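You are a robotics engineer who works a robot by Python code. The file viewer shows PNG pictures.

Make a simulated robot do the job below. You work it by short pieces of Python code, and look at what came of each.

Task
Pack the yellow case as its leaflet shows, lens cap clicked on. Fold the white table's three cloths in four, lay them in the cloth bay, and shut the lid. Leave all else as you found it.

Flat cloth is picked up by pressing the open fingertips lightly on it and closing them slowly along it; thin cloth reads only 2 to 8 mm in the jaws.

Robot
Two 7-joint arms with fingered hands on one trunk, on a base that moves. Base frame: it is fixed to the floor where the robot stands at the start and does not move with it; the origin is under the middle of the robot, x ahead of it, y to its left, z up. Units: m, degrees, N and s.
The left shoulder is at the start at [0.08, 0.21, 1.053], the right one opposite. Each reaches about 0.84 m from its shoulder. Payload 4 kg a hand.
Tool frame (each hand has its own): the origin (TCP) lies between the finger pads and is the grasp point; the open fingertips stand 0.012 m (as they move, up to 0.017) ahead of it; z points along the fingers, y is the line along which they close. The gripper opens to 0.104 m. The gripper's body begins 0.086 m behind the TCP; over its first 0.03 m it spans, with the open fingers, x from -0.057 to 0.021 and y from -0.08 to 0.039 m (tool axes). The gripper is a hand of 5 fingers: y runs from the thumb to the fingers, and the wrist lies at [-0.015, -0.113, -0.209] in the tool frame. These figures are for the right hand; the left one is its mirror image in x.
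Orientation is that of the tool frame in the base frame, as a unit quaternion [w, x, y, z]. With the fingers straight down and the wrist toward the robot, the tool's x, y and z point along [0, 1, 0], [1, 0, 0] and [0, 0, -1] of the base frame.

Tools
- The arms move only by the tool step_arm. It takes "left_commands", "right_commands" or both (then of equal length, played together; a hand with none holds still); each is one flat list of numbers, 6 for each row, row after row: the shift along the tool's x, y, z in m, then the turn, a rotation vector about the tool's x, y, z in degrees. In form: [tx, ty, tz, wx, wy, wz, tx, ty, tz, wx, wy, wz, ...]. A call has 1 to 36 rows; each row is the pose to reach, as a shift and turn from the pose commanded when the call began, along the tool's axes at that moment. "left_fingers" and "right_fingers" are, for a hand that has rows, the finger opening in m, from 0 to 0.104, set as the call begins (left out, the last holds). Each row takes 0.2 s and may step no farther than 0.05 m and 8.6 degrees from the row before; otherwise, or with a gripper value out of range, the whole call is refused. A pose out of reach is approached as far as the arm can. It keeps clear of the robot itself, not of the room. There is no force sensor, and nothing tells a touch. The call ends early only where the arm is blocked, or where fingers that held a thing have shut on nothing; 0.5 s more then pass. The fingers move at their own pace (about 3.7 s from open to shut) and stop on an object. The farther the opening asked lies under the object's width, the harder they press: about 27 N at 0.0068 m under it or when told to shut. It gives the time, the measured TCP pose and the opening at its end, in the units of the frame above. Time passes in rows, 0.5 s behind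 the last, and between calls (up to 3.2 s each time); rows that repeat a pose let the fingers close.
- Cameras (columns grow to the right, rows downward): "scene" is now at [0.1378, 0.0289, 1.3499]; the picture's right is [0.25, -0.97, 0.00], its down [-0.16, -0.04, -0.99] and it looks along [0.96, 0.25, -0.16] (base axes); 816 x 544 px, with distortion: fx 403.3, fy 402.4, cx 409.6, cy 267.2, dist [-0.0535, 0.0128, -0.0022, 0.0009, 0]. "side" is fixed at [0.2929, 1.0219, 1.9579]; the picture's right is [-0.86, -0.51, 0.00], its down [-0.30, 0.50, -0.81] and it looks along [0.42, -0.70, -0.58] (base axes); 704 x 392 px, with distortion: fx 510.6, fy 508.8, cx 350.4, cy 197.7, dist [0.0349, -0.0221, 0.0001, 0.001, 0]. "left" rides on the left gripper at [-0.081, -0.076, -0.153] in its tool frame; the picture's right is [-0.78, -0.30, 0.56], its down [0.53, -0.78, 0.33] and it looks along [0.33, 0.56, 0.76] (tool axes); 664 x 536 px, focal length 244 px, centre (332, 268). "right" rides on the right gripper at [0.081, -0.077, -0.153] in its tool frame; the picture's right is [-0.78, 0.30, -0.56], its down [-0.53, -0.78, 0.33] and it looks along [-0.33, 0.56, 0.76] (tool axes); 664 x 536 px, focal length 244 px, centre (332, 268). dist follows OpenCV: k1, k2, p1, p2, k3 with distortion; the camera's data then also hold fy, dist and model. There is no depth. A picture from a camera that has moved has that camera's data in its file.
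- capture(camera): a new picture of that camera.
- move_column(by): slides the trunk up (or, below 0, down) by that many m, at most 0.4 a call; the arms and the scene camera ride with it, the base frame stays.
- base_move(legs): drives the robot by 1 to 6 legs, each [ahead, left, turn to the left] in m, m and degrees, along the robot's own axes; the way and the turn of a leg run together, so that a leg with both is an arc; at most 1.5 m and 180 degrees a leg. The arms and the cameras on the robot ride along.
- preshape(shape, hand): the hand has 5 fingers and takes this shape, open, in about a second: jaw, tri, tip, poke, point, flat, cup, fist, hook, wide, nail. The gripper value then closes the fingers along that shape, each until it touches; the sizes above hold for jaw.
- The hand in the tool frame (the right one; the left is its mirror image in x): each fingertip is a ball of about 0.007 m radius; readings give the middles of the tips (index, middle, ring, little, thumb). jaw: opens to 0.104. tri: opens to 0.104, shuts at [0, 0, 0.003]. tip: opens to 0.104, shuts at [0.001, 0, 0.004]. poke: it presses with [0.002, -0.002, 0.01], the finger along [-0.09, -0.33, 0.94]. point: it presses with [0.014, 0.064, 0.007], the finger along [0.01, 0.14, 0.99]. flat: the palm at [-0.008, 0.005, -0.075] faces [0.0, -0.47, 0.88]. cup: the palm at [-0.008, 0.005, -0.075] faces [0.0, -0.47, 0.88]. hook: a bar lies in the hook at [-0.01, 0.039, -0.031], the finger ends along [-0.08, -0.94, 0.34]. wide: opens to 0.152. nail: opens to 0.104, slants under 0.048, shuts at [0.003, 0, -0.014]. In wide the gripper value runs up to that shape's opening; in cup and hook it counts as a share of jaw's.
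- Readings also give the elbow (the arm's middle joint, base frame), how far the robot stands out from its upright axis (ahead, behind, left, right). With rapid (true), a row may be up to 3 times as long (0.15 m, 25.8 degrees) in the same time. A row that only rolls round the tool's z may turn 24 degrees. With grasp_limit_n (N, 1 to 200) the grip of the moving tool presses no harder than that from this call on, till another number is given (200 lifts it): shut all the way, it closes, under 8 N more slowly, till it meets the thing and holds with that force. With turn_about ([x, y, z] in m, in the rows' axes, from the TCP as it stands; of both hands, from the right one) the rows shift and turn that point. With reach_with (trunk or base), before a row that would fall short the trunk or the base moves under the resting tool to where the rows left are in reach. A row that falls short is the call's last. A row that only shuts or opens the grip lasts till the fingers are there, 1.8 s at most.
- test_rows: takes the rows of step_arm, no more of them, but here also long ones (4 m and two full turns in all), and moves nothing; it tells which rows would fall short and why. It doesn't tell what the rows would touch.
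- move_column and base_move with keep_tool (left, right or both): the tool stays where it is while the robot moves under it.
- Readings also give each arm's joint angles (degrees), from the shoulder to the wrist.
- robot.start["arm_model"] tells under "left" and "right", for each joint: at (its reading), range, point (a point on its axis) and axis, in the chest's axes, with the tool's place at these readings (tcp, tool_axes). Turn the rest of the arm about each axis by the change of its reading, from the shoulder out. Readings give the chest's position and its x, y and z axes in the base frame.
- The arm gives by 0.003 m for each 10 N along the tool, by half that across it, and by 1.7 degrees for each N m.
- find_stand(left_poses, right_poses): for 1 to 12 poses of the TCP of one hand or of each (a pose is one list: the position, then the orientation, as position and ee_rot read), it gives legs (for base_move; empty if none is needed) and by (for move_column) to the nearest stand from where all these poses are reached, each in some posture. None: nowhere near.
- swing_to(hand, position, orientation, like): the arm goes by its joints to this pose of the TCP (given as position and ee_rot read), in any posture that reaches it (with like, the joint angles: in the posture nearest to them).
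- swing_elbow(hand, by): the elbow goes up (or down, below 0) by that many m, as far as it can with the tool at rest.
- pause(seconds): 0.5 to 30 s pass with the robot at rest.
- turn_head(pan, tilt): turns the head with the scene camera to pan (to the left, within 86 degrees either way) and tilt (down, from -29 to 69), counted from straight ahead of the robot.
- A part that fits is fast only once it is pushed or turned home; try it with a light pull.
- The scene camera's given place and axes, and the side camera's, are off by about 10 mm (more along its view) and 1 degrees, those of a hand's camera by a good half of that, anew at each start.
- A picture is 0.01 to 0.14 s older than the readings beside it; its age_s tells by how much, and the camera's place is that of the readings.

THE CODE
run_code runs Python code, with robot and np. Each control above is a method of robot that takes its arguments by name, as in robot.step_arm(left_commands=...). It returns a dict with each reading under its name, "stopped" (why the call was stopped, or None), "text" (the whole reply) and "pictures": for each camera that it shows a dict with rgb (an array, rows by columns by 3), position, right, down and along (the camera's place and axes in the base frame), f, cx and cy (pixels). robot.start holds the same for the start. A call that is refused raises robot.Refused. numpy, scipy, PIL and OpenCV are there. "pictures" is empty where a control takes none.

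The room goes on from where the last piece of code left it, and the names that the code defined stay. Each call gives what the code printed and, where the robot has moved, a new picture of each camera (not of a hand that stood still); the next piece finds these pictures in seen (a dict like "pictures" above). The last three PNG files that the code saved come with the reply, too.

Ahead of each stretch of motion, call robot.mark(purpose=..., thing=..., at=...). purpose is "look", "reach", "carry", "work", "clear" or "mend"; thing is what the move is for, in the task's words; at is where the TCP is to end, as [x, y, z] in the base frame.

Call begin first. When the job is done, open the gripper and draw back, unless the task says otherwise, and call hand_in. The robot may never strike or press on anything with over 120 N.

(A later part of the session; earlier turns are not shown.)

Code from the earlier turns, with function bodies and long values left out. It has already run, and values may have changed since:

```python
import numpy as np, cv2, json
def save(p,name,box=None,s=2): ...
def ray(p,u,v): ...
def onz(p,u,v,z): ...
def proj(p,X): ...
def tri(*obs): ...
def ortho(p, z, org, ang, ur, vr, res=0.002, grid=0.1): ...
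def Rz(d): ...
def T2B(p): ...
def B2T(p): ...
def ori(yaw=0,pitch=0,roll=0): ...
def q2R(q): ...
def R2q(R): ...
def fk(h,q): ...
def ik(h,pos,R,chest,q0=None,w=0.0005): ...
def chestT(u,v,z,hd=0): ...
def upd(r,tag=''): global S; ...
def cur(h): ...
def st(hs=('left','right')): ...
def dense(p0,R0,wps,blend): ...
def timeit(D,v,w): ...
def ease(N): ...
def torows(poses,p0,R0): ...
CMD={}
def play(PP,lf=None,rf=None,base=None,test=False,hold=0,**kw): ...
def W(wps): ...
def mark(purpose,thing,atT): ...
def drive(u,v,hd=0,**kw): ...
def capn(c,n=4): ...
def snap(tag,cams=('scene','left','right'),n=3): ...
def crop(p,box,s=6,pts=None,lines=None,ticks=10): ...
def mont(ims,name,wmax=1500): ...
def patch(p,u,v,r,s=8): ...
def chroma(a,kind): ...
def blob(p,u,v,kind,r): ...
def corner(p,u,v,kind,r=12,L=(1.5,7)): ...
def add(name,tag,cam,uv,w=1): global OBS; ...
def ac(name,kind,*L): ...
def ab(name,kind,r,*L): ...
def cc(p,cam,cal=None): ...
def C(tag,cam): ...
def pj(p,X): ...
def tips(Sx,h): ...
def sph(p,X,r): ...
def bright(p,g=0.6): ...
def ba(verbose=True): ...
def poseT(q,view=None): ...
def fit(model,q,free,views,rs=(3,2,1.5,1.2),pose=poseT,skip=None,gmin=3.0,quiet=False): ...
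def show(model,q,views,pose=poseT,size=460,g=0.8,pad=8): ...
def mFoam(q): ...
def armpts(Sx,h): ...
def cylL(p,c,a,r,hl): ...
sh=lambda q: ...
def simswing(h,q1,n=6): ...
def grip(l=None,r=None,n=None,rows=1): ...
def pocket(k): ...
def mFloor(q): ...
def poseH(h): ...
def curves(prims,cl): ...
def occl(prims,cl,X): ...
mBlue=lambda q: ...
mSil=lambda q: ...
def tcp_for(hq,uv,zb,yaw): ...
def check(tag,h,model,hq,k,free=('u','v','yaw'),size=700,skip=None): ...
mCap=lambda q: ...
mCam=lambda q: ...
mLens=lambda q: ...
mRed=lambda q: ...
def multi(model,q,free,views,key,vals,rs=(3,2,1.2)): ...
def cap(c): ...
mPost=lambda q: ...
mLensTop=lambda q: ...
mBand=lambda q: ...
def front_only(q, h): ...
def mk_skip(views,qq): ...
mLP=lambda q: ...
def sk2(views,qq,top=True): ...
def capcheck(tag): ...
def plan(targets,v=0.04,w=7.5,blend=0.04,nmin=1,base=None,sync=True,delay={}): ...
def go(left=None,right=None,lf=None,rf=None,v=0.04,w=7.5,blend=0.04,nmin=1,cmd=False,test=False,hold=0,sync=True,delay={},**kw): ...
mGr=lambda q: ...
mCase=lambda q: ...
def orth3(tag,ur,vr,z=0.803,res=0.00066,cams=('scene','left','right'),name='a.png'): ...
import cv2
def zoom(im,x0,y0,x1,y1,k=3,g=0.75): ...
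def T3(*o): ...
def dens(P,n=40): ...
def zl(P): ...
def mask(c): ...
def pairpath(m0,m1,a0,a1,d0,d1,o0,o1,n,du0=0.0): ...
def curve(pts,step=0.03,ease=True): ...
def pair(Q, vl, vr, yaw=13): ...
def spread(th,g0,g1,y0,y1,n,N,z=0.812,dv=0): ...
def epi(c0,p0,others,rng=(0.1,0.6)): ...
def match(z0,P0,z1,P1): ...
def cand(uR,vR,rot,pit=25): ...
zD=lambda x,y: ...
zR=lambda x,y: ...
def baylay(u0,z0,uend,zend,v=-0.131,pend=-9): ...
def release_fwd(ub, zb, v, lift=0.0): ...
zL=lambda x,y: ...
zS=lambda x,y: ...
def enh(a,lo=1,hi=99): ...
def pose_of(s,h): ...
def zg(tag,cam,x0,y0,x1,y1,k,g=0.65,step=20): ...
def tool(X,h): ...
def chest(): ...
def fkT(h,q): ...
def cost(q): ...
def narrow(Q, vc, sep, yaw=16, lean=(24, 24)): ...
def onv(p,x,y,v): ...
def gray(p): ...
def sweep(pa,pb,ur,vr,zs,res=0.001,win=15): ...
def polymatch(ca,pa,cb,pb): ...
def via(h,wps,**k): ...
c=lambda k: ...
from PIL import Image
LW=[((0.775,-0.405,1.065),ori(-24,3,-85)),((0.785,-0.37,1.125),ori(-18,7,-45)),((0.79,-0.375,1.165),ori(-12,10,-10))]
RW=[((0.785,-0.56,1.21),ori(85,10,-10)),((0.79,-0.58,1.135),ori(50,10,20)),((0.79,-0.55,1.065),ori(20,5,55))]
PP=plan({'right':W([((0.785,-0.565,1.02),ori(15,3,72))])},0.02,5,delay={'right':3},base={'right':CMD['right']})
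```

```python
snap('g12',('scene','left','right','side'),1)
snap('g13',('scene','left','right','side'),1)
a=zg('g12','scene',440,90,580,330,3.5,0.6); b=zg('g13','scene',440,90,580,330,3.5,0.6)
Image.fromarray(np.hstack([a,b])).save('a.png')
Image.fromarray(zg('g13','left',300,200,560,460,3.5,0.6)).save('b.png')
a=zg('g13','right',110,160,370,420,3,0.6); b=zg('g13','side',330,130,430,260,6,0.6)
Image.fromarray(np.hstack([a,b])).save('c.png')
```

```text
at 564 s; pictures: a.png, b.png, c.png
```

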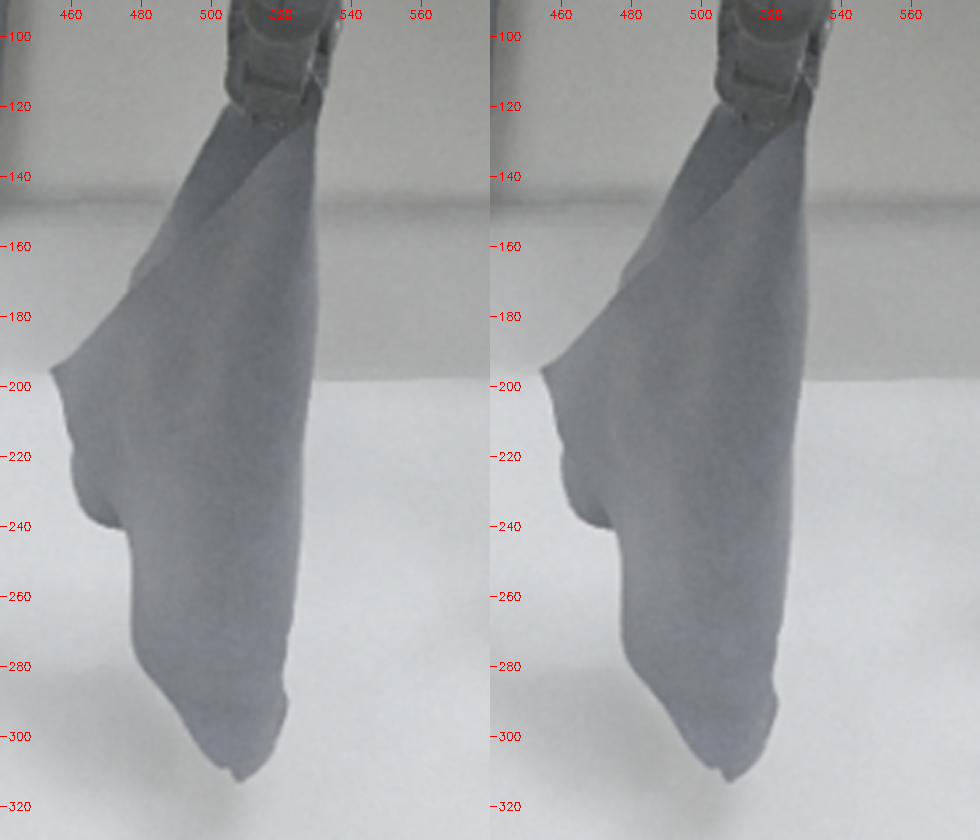

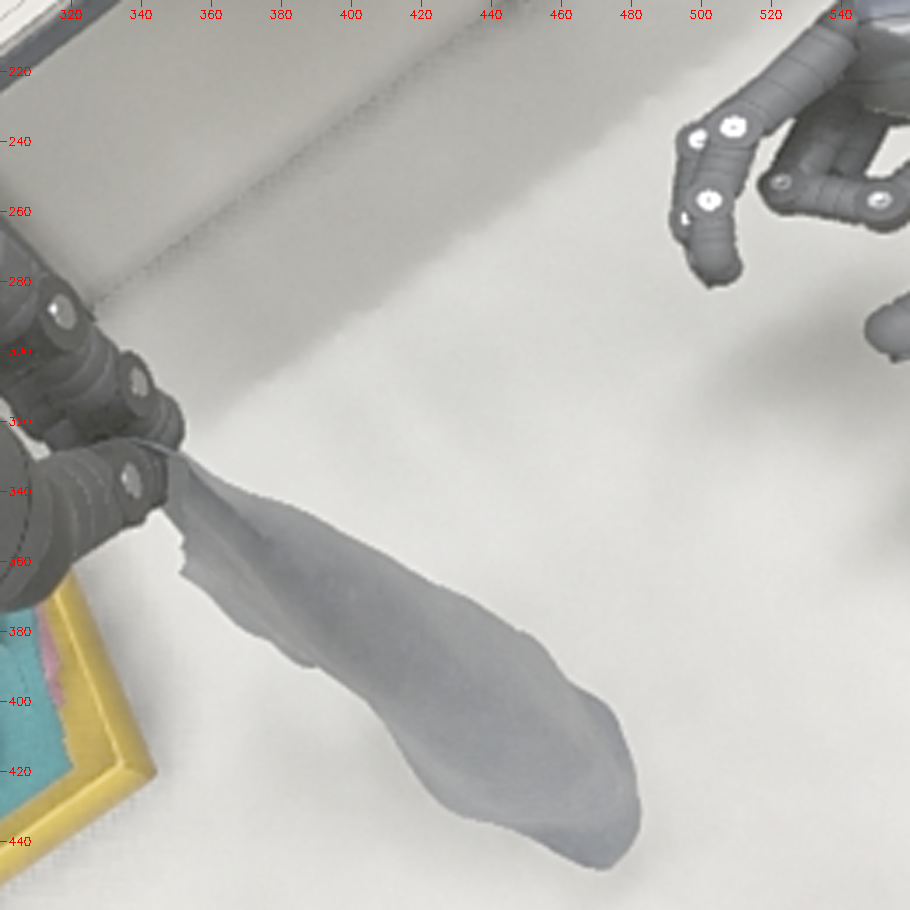

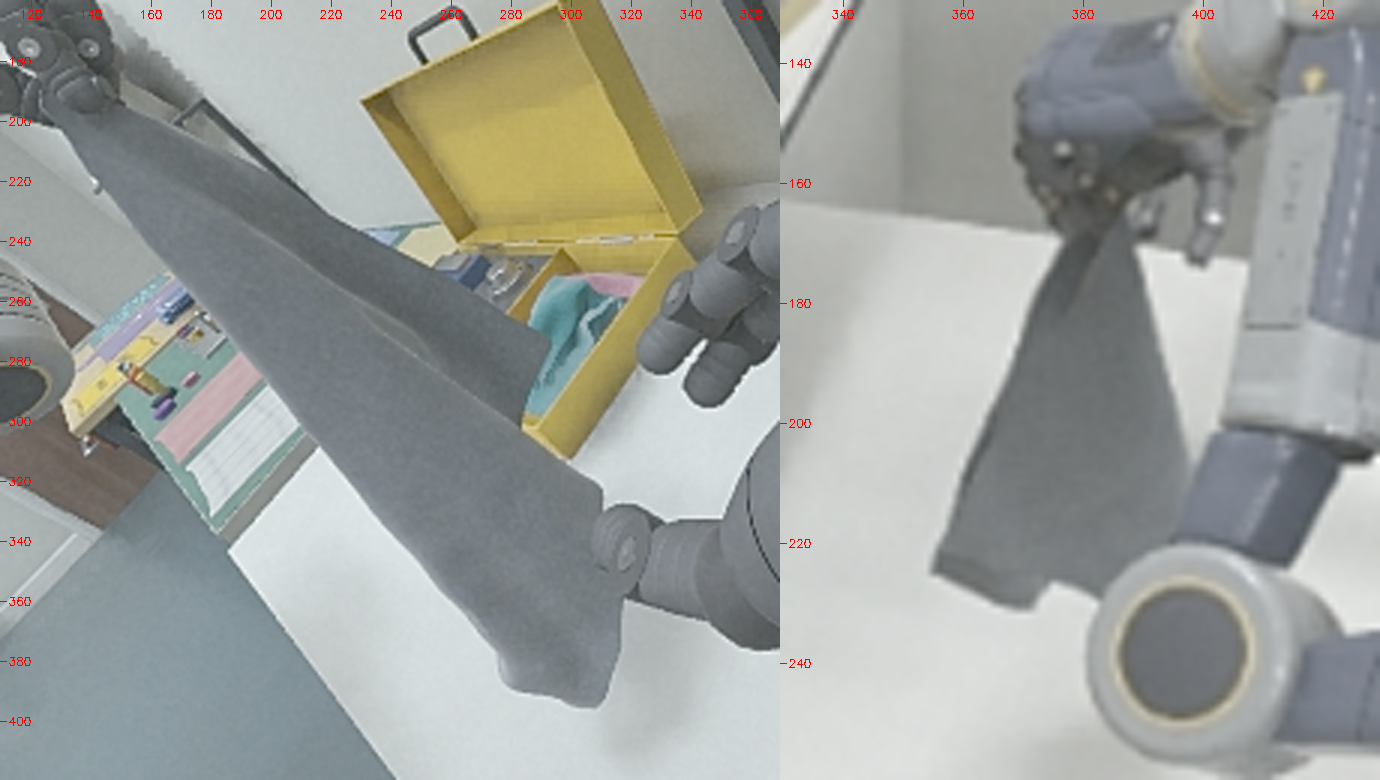

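```python
Sc,Lc,Rc,Sd=[C('g13',c) for c in ('scene','left','right','side')]
print('A',T3((Sc,454,196),(Rc,293,274)),T3((Sc,454,196),(Sd,355,225)),T3((Rc,293,274),(Sd,355,225)),T3((Sc,454,196),(Lc,352,363)))
print('bot',T3((Sc,508,313),(Rc,308,395)),T3((Sc,508,313),(Rc,280,388)),T3((Sc,508,313),(Lc,472,447)))
print('B',T3((Sc,475,241),(Sd,371,231)),T3((Sc,475,241),(Lc,388,390)),T3((Sc,463,236),(Sd,371,231)))
snap('g14',('scene','left','right','side'),6)
def stretch(tag,cam,x0,y0,x1,y1,k,lo=None,hi=None,step=20):
    im=C(tag,cam)['rgb'][y0:y1,x0:x1].astype(np.float32).mean(2)
    lo=np.percentile(im,3) if lo is None else lo; hi=np.percentile(im,45) if hi is None else hi
    g=np.clip((im-lo)/(hi-lo),0,1)*255
    z=cv2.resize(g,None,fx=k,fy=k,interpolation=cv2.INTER_CUBIC).clip(0,255).astype(np.uint8); z=np.dstack([z]*3).copy()
    for x in range((x0//step+1)*step,x1,step):
        X=int((x-x0+0.5)*k); cv2.line(z,(X,0),(X,6),(255,0,0),1); cv2.putText(z,str(x),(X-12,18),0,0.38,(255,0,0),1)
    for y in range((y0//step+1)*step,y1,step):
        Y=int((y-y0+0.5)*k); cv2.line(z,(0,Y),(6,Y),(255,0,0),1); cv2.putText(z,str(y),(8,Y+4),0,0.38,(255,0,0),1)
    return z
a=stretch('g14','scene',440,100,560,325,4,60,135); b=stretch('g14','side',340,150,415,250,9,50,130)
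Image.fromarray(np.hstack([a,b])).save('a.png')
Image.fromarray(stretch('g14','right',120,180,340,410,4,55,125)).save('b.png')
Image.fromarray(stretch('g14','left',330,300,500,460,5,70,170)).save('c.png')
```

```text
A (array([ 0.8672, -0.333 ,  0.9445]), [0.0066, 0.0066]) (array([ 0.858 , -0.3289,  0.9591]), [0.0033, 0.0033]) (array([ 0.8592, -0.3425,  0.9447]), [0.0, 0.0]) (array([ 0.8536, -0.3292,  0.9681]), [0.0001, 0.0001])
bot (array([ 0.7172, -0.4205,  0.8438]), [0.0004, 0.0004]) (array([ 0.701 , -0.4081,  0.8834]), [0.0046, 0.0046]) (array([ 0.7028, -0.4056,  0.8778]), [0.0065, 0.0065])
B (array([ 0.8112, -0.3661,  0.9105]), [0.0001, 0.0001]) (array([ 0.7998, -0.3562,  0.933 ]), [0.0074, 0.0074]) (array([ 0.8072, -0.3445,  0.9284]), [0.0003, 0.0003])
at 564 s; pictures: a.png, b.png, c.png
```

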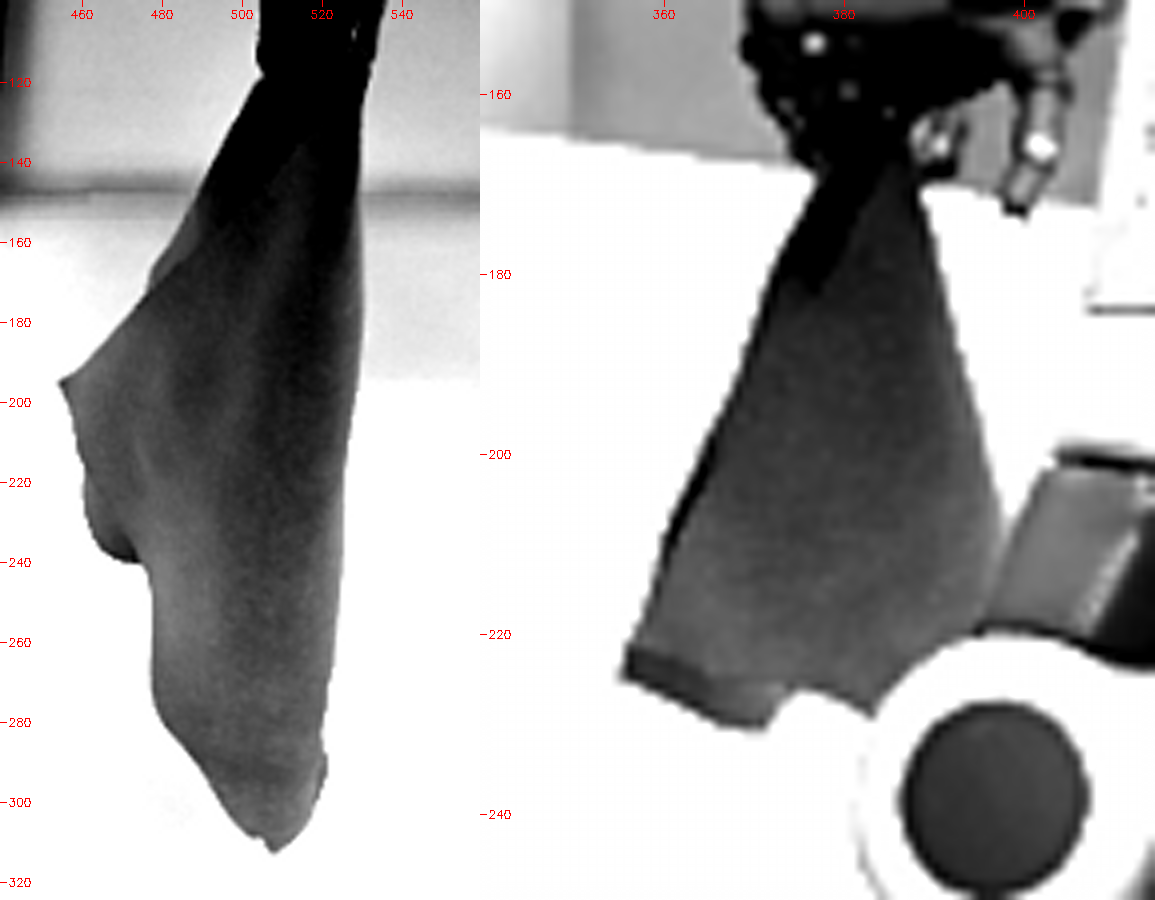

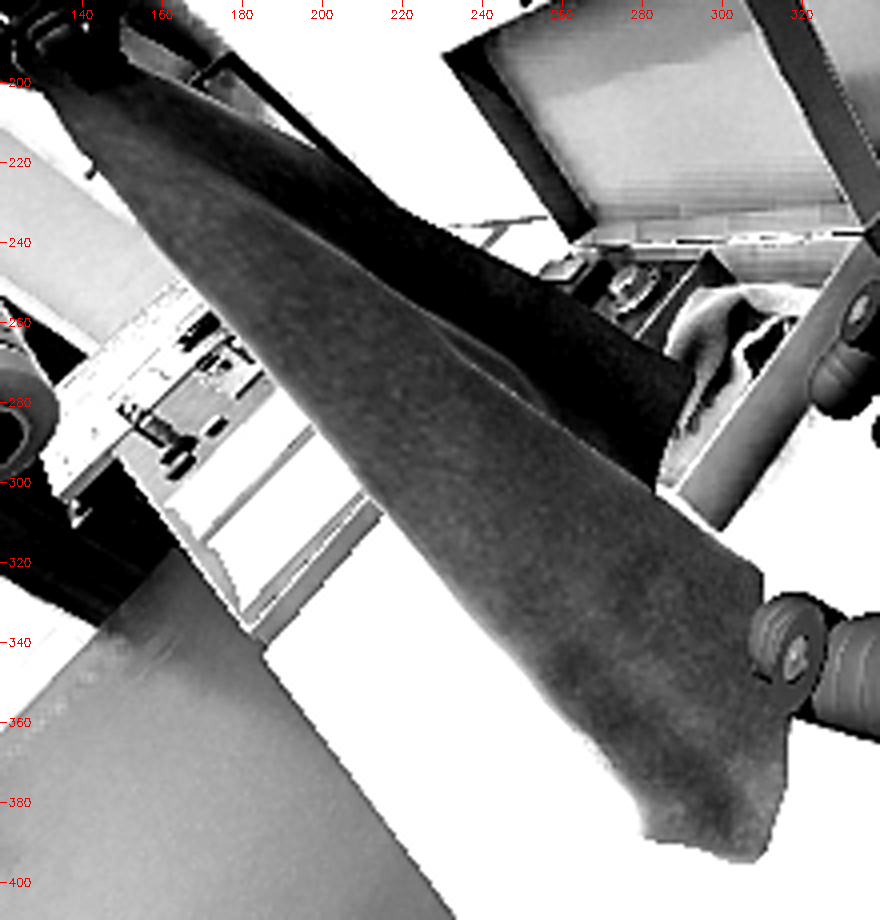

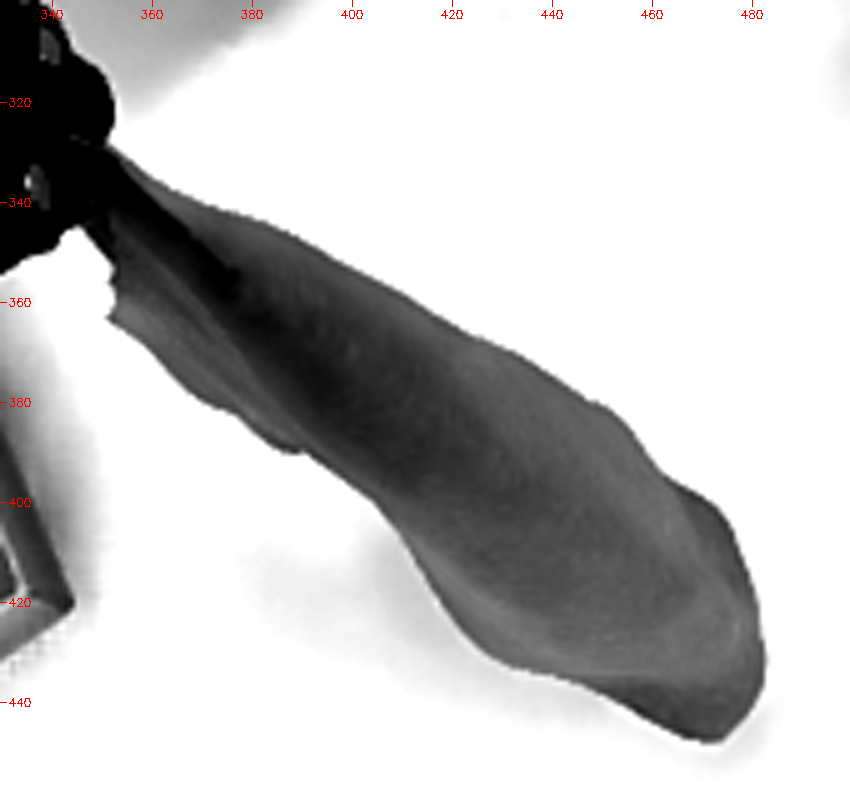

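```python
for yaw,p,r in [(-100,0,0),(-100,10,20),(-100,10,45),(-110,15,55),(-120,10,30),(-90,20,55),(-130,0,20)]:
    print(yaw,p,r,end=' '); via('left',[((0.77,-0.34,1.18),ori(yaw,p,r))])
print(robot.start['arm_model']['left'])
```

```text
-100 0 0 left every row is in reach
-100 10 20 left every row is in reach
-100 10 45 left every row is in reach
-110 15 55 left every row is in reach
-120 10 30 left every row is in reach
-90 20 55 left every row is in reach
-130 0 20 left every row is in reach
{'at': [68.57, 101.05, -29.99, 84.99, 83.62, -115.34, 16.5], 'range': [[-107.0, 107.0], [-66.0, 124.0], [-147.0, 147.0], [2.0, 147.0], [-164.0, 164.0], [-115.0, 115.0], [-172.0, 172.0]], 'point': [[0.077, 0.2083, 0.0706], [0.0772, 0.2084, 0.0006], [0.1094, 0.2906, 0.0181], [0.1766, 0.4892, 0.0418], [0.2116, 0.4457, 0.1224], [0.2998, 0.3932, 0.2987], [0.3421, 0.3933, 0.2429]], 'axis': [[-0.0026, -0.0015, 1.0], [0.9309, -0.3653, 0.0019], [-0.358, -0.9133, -0.194], [0.8425, -0.2265, -0.4887], [-0.4321, 0.2574, -0.8643], [-0.2258, -0.9588, -0.1726], [-0.6041, -0.0012, 0.7969]], 'slides': [False, False, False, False, False, False, False], 'tcp': [0.4139, 0.3785, 0.0898], 'tool_axes': [[-0.0005, 1.0, 0.0011], [1.0, 0.0005, 0.0028], [0.0028, 0.0011, -1.0]]}
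at 564 s; pictures: scene, side
```

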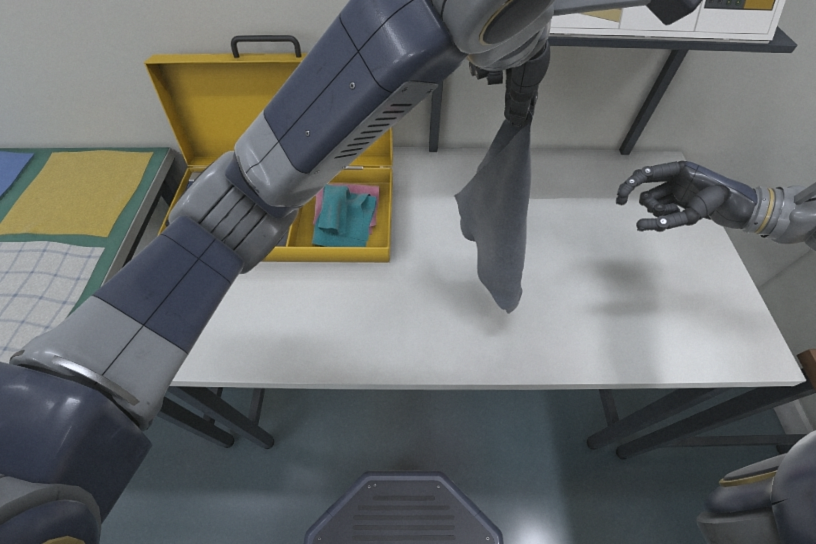

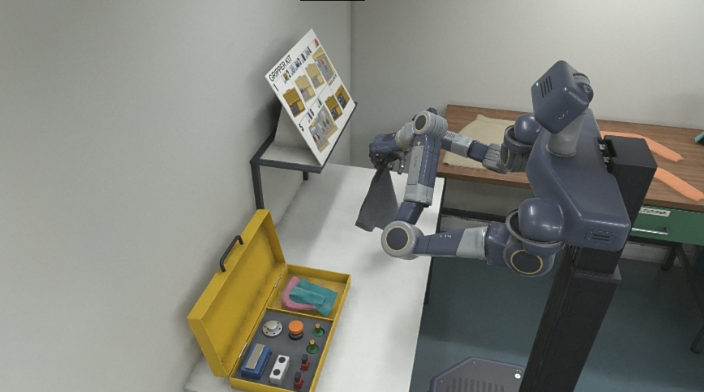

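```python
mark('work','grey cloth: turn its free corners toward the right hand',(0.775,-0.345,1.185))
go(left=[((0.775,-0.345,1.185),ori(-100,8,38))],w=6,hold=0)
st()
```

```text
t 567.6 base T [ 0.3105 -0.2536] 0.1 chest z 1.2025 head [-0.1, 56.0]
left [ 0.7748 -0.3456  1.1845] y [-0.176 -0.974  0.14 ] z [ 0.584 -0.218 -0.782] gap 0.0 tri q [7.7, 76.3, -42.9, 100.2, 65.9, -82.0, -34.7] elb [0.673 0.011 1.117]
right [ 0.7852 -0.5654  1.0207] y [0.963 0.264 0.054] z [-0.235  0.922 -0.309] gap 0.0354 tri q [75.8, 57.9, -67.7, 64.4, 129.0, -86.0, -9.4] elb [ 0.437 -0.709  1.037]
at 568 s; pictures: scene, left, side
```

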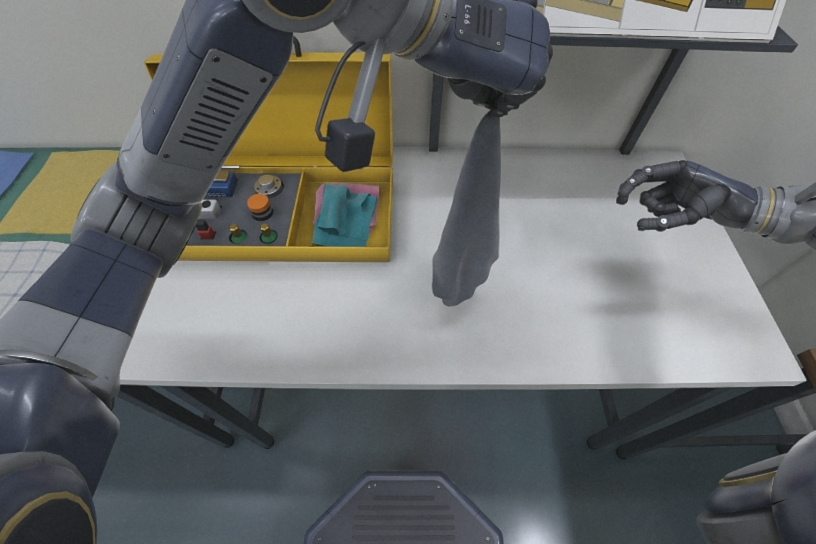

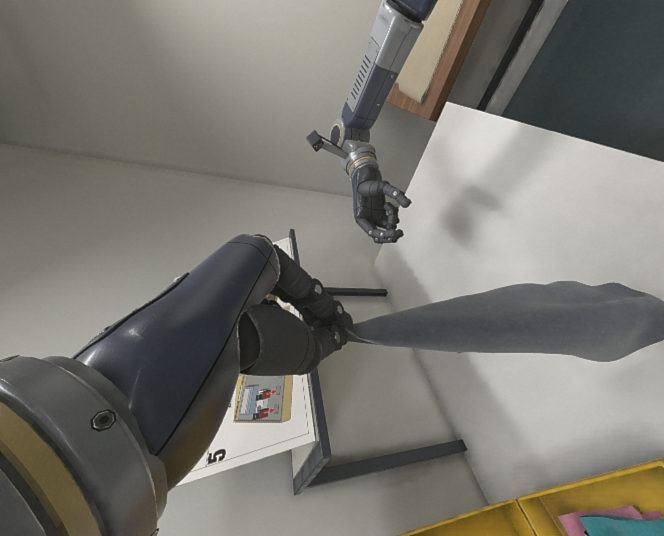

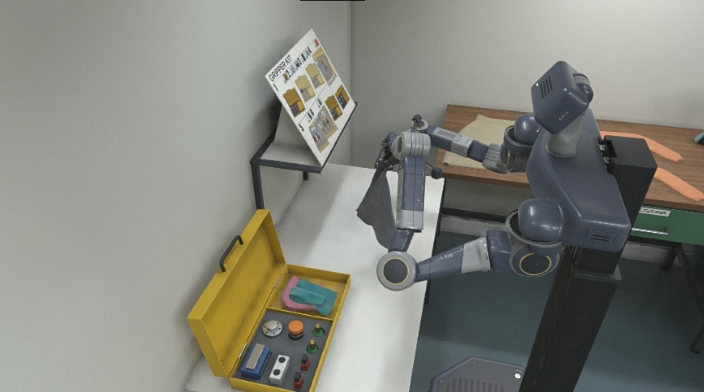

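```python
snap('g15',('scene','left','right','side'),1)
snap('g15',('scene','left','right','side'),4)
a=stretch('g15','scene',420,90,540,315,4,50,150); b=stretch('g15','side',340,150,415,260,8,50,150)
Image.fromarray(mont([a,b]) if False else np.hstack([a[:880],b[:880]])).save('a.png')
Image.fromarray(zg('g15','right',110,140,370,400,3.6,0.6)).save('b.png')
Image.fromarray(zg('g15','left',330,230,664,400,3.5,0.6)).save('c.png')
```

```text
at 569 s; pictures: a.png, b.png, c.png
```

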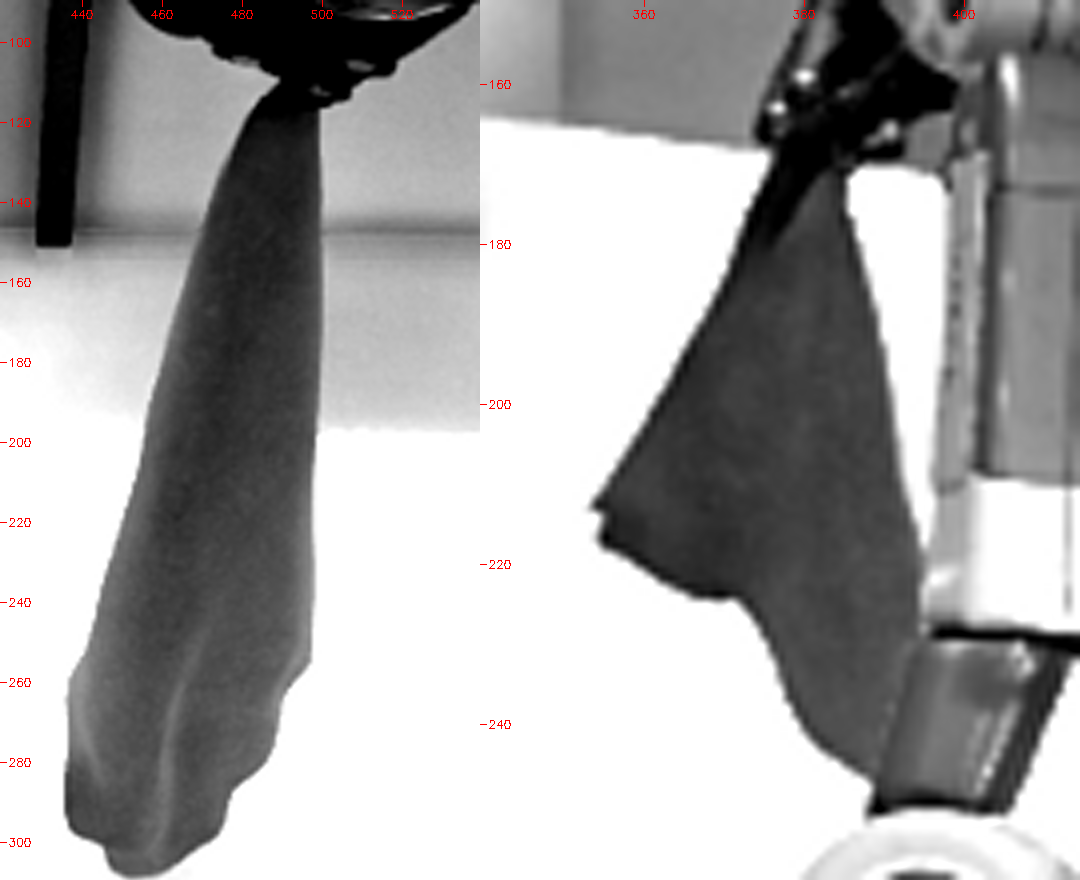

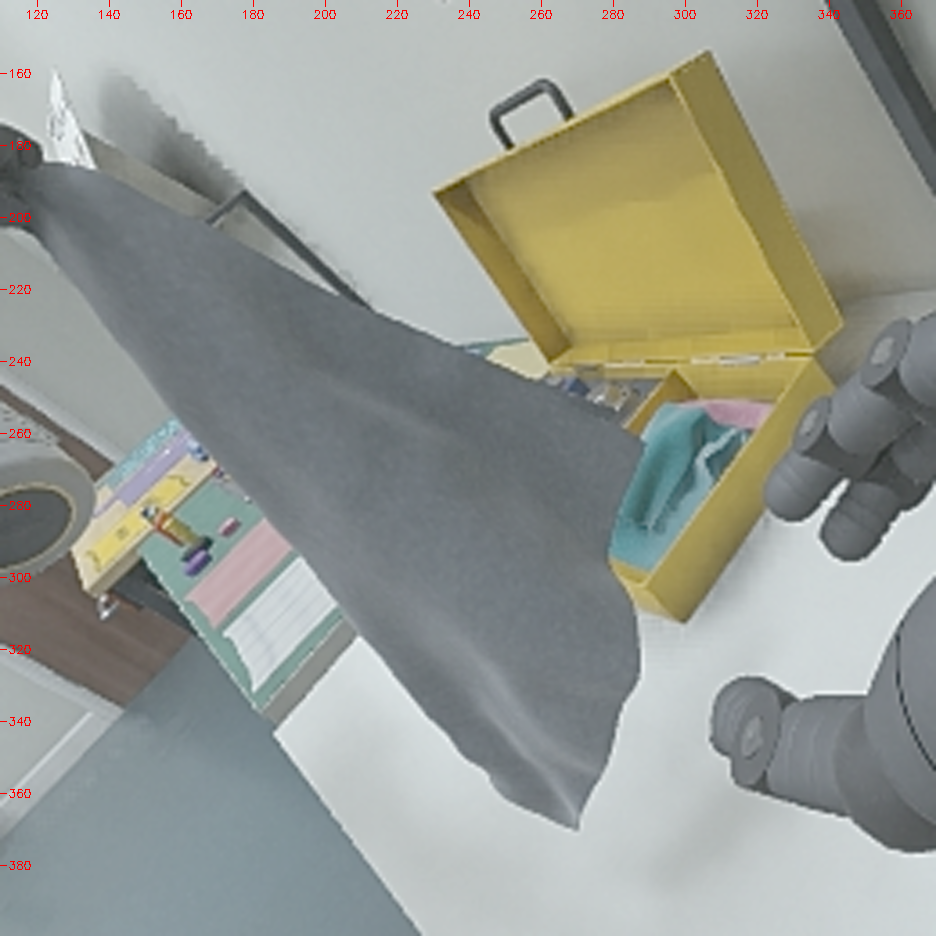

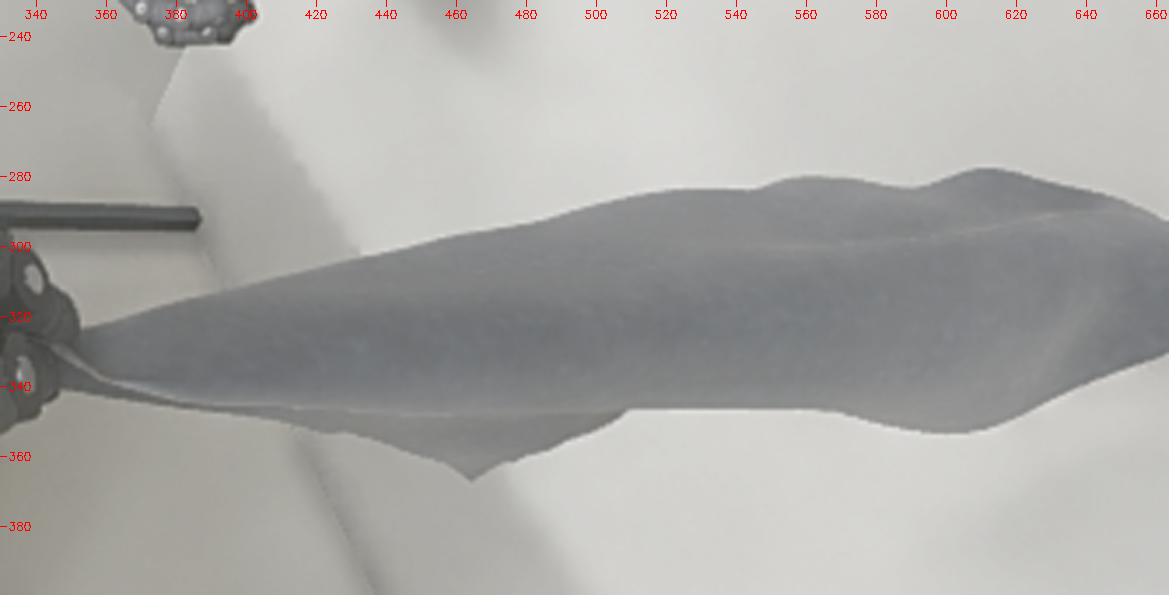

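```python
Sc,Lc,Rc,Sd=[C('g15',c) for c in ('scene','left','right','side')]
print('E',T3((Lc,464,366.5),(Sd,353.5,213)),T3((Lc,464,366.5),(Sd,354.5,217.5)),T3((Lc,464,366.5),(Rc,289,261)))
print('O',T3((Rc,289,261),(Sd,353.5,213)),T3((Rc,289,261),(Sd,354.5,217.5)))
print('bot',T3((Rc,270,369),(Sc,455,308)),T3((Rc,270,369),(Sc,460,307)))
# side-camera offset check with the TCPs
for h in ('left','right'): print(h,pj(Sd,cur(h)[0]))
a=stretch('g15','right',240,220,310,310,9,60,150,10); b=stretch('g15','side',345,190,385,235,18,40,170,10)
Image.fromarray(np.hstack([a,b])).save('a.png')
Image.fromarray(stretch('g15','left',340,320,540,380,7,70,150,10)).save('b.png')
```

```text
E (array([ 0.8653, -0.3452,  0.9899]), [0.0002, 0.0002]) (array([ 0.8649, -0.3438,  0.9811]), [0.0073, 0.0073]) (array([ 0.8717, -0.3505,  0.9742]), [0.0062, 0.0062])
O (array([ 0.8661, -0.3607,  0.9759]), [0.003, 0.003]) (array([ 0.865 , -0.3508,  0.9692]), [0.0022, 0.0022])
bot (array([ 0.7148, -0.3326,  0.8633]), [0.0002, 0.0002]) (array([ 0.7146, -0.3397,  0.8681]), [0.0007, 0.0007])
left [[384.6837 163.8224]]
right [[391.2793 171.3047]]
at 569 s; pictures: a.png, b.png
```

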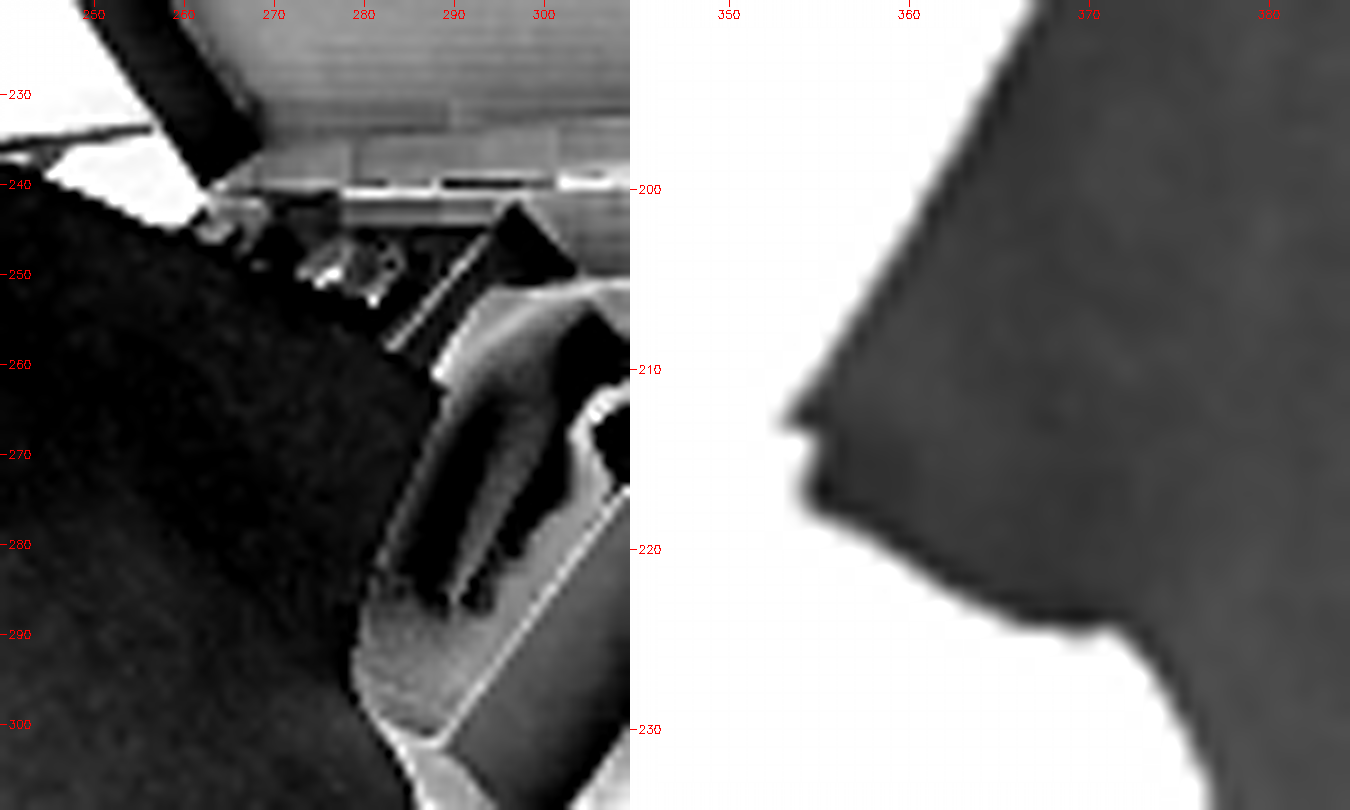

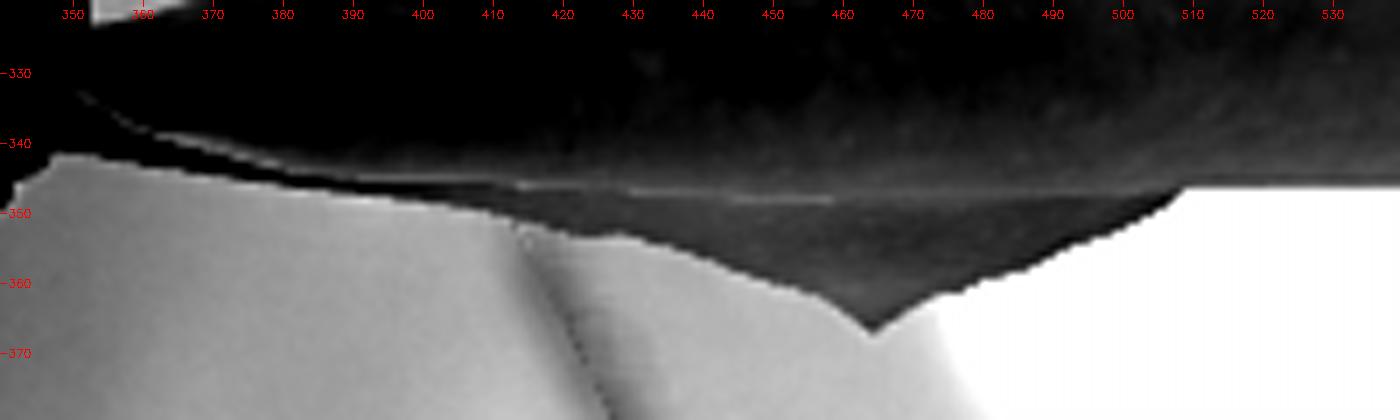

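```python
for yaw,p,r,pos in [(-130,10,-10,(0.76,-0.33,1.18)),(-130,15,-10,(0.75,-0.33,1.17)),(-125,10,-10,(0.76,-0.33,1.17)),(-130,20,-15,(0.75,-0.33,1.17))]:
    print(yaw,p,r,end=' '); via('left',[(pos,ori(yaw,p,r))])
```

```text
-130 10 -10 left every row is in reach
-130 15 -10 left every row is in reach
-125 10 -10 left every row is in reach
-130 20 -15 left every row is in reach
at 569 s; pictures: scene, side
```

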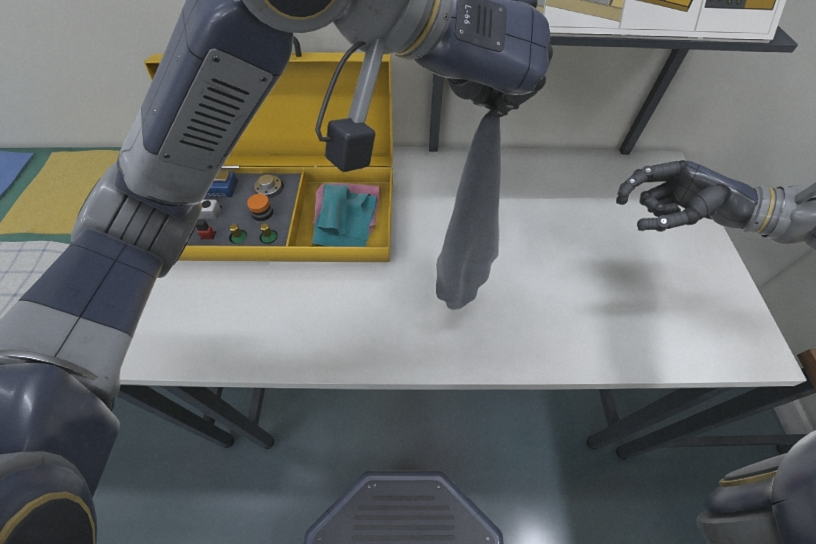

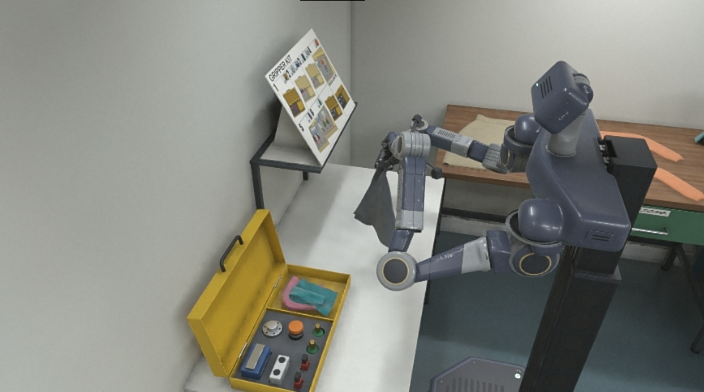

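```python
mark('work','grey cloth: turn its free corners toward the right hand',(0.765,-0.345,1.18))
go(left=[((0.765,-0.345,1.18),ori(-130,10,-10))],w=5)
st()
```

```text
t 572.7 base T [ 0.3105 -0.2536] 0.1 chest z 1.2035 head [-0.1, 56.0]
left [ 0.7648 -0.3442  1.1797] y [-0.633 -0.756  0.168] z [-0.236 -0.018 -0.972] gap 0.0 tri q [-11.6, 98.9, -57.5, 28.0, 116.8, -114.9, -68.4] elb [ 0.685 -0.084  1.239]
right [ 0.7846 -0.5654  1.02  ] y [0.963 0.264 0.054] z [-0.235  0.922 -0.309] gap 0.0354 tri q [76.0, 57.6, -67.6, 64.5, 128.7, -86.0, -9.5] elb [ 0.436 -0.709  1.036]
at 573 s; pictures: scene, left, side
```

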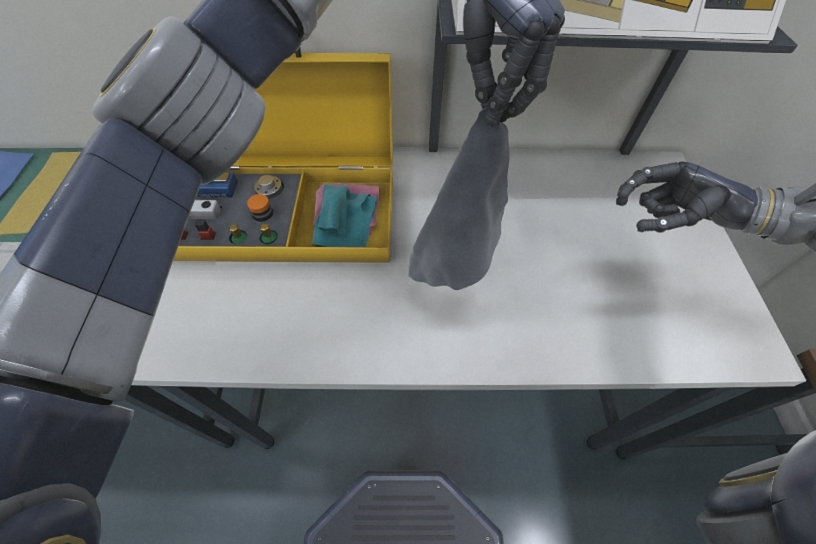

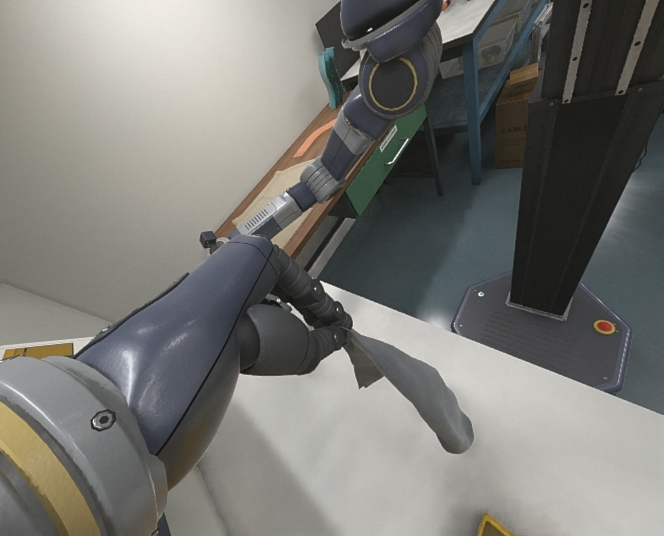

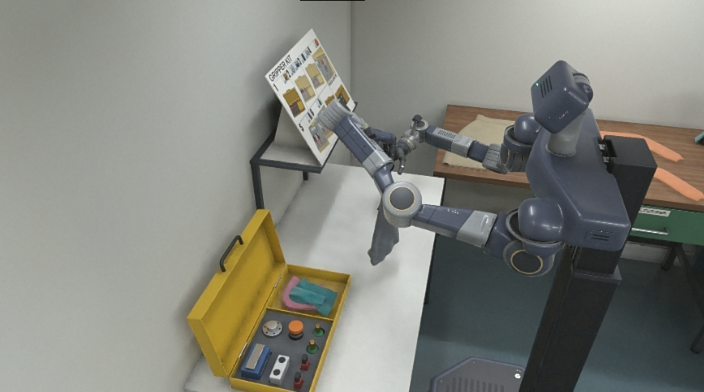

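```python
snap('g16',('scene','left','right','side'),1)
snap('g16',('scene','left','right','side'),4)
a=zg('g16','scene',420,90,580,315,4,0.6); b=zg('g16','side',340,150,420,262,8,0.6)
Image.fromarray(np.hstack([a[:880],b[:880]])).save('a.png')
Image.fromarray(zg('g16','right',90,160,330,400,4,0.6)).save('b.png')
Image.fromarray(zg('g16','left',300,260,560,480,4,0.6)).save('c.png')
```

```text
at 577 s; pictures: a.png, b.png, c.png
```

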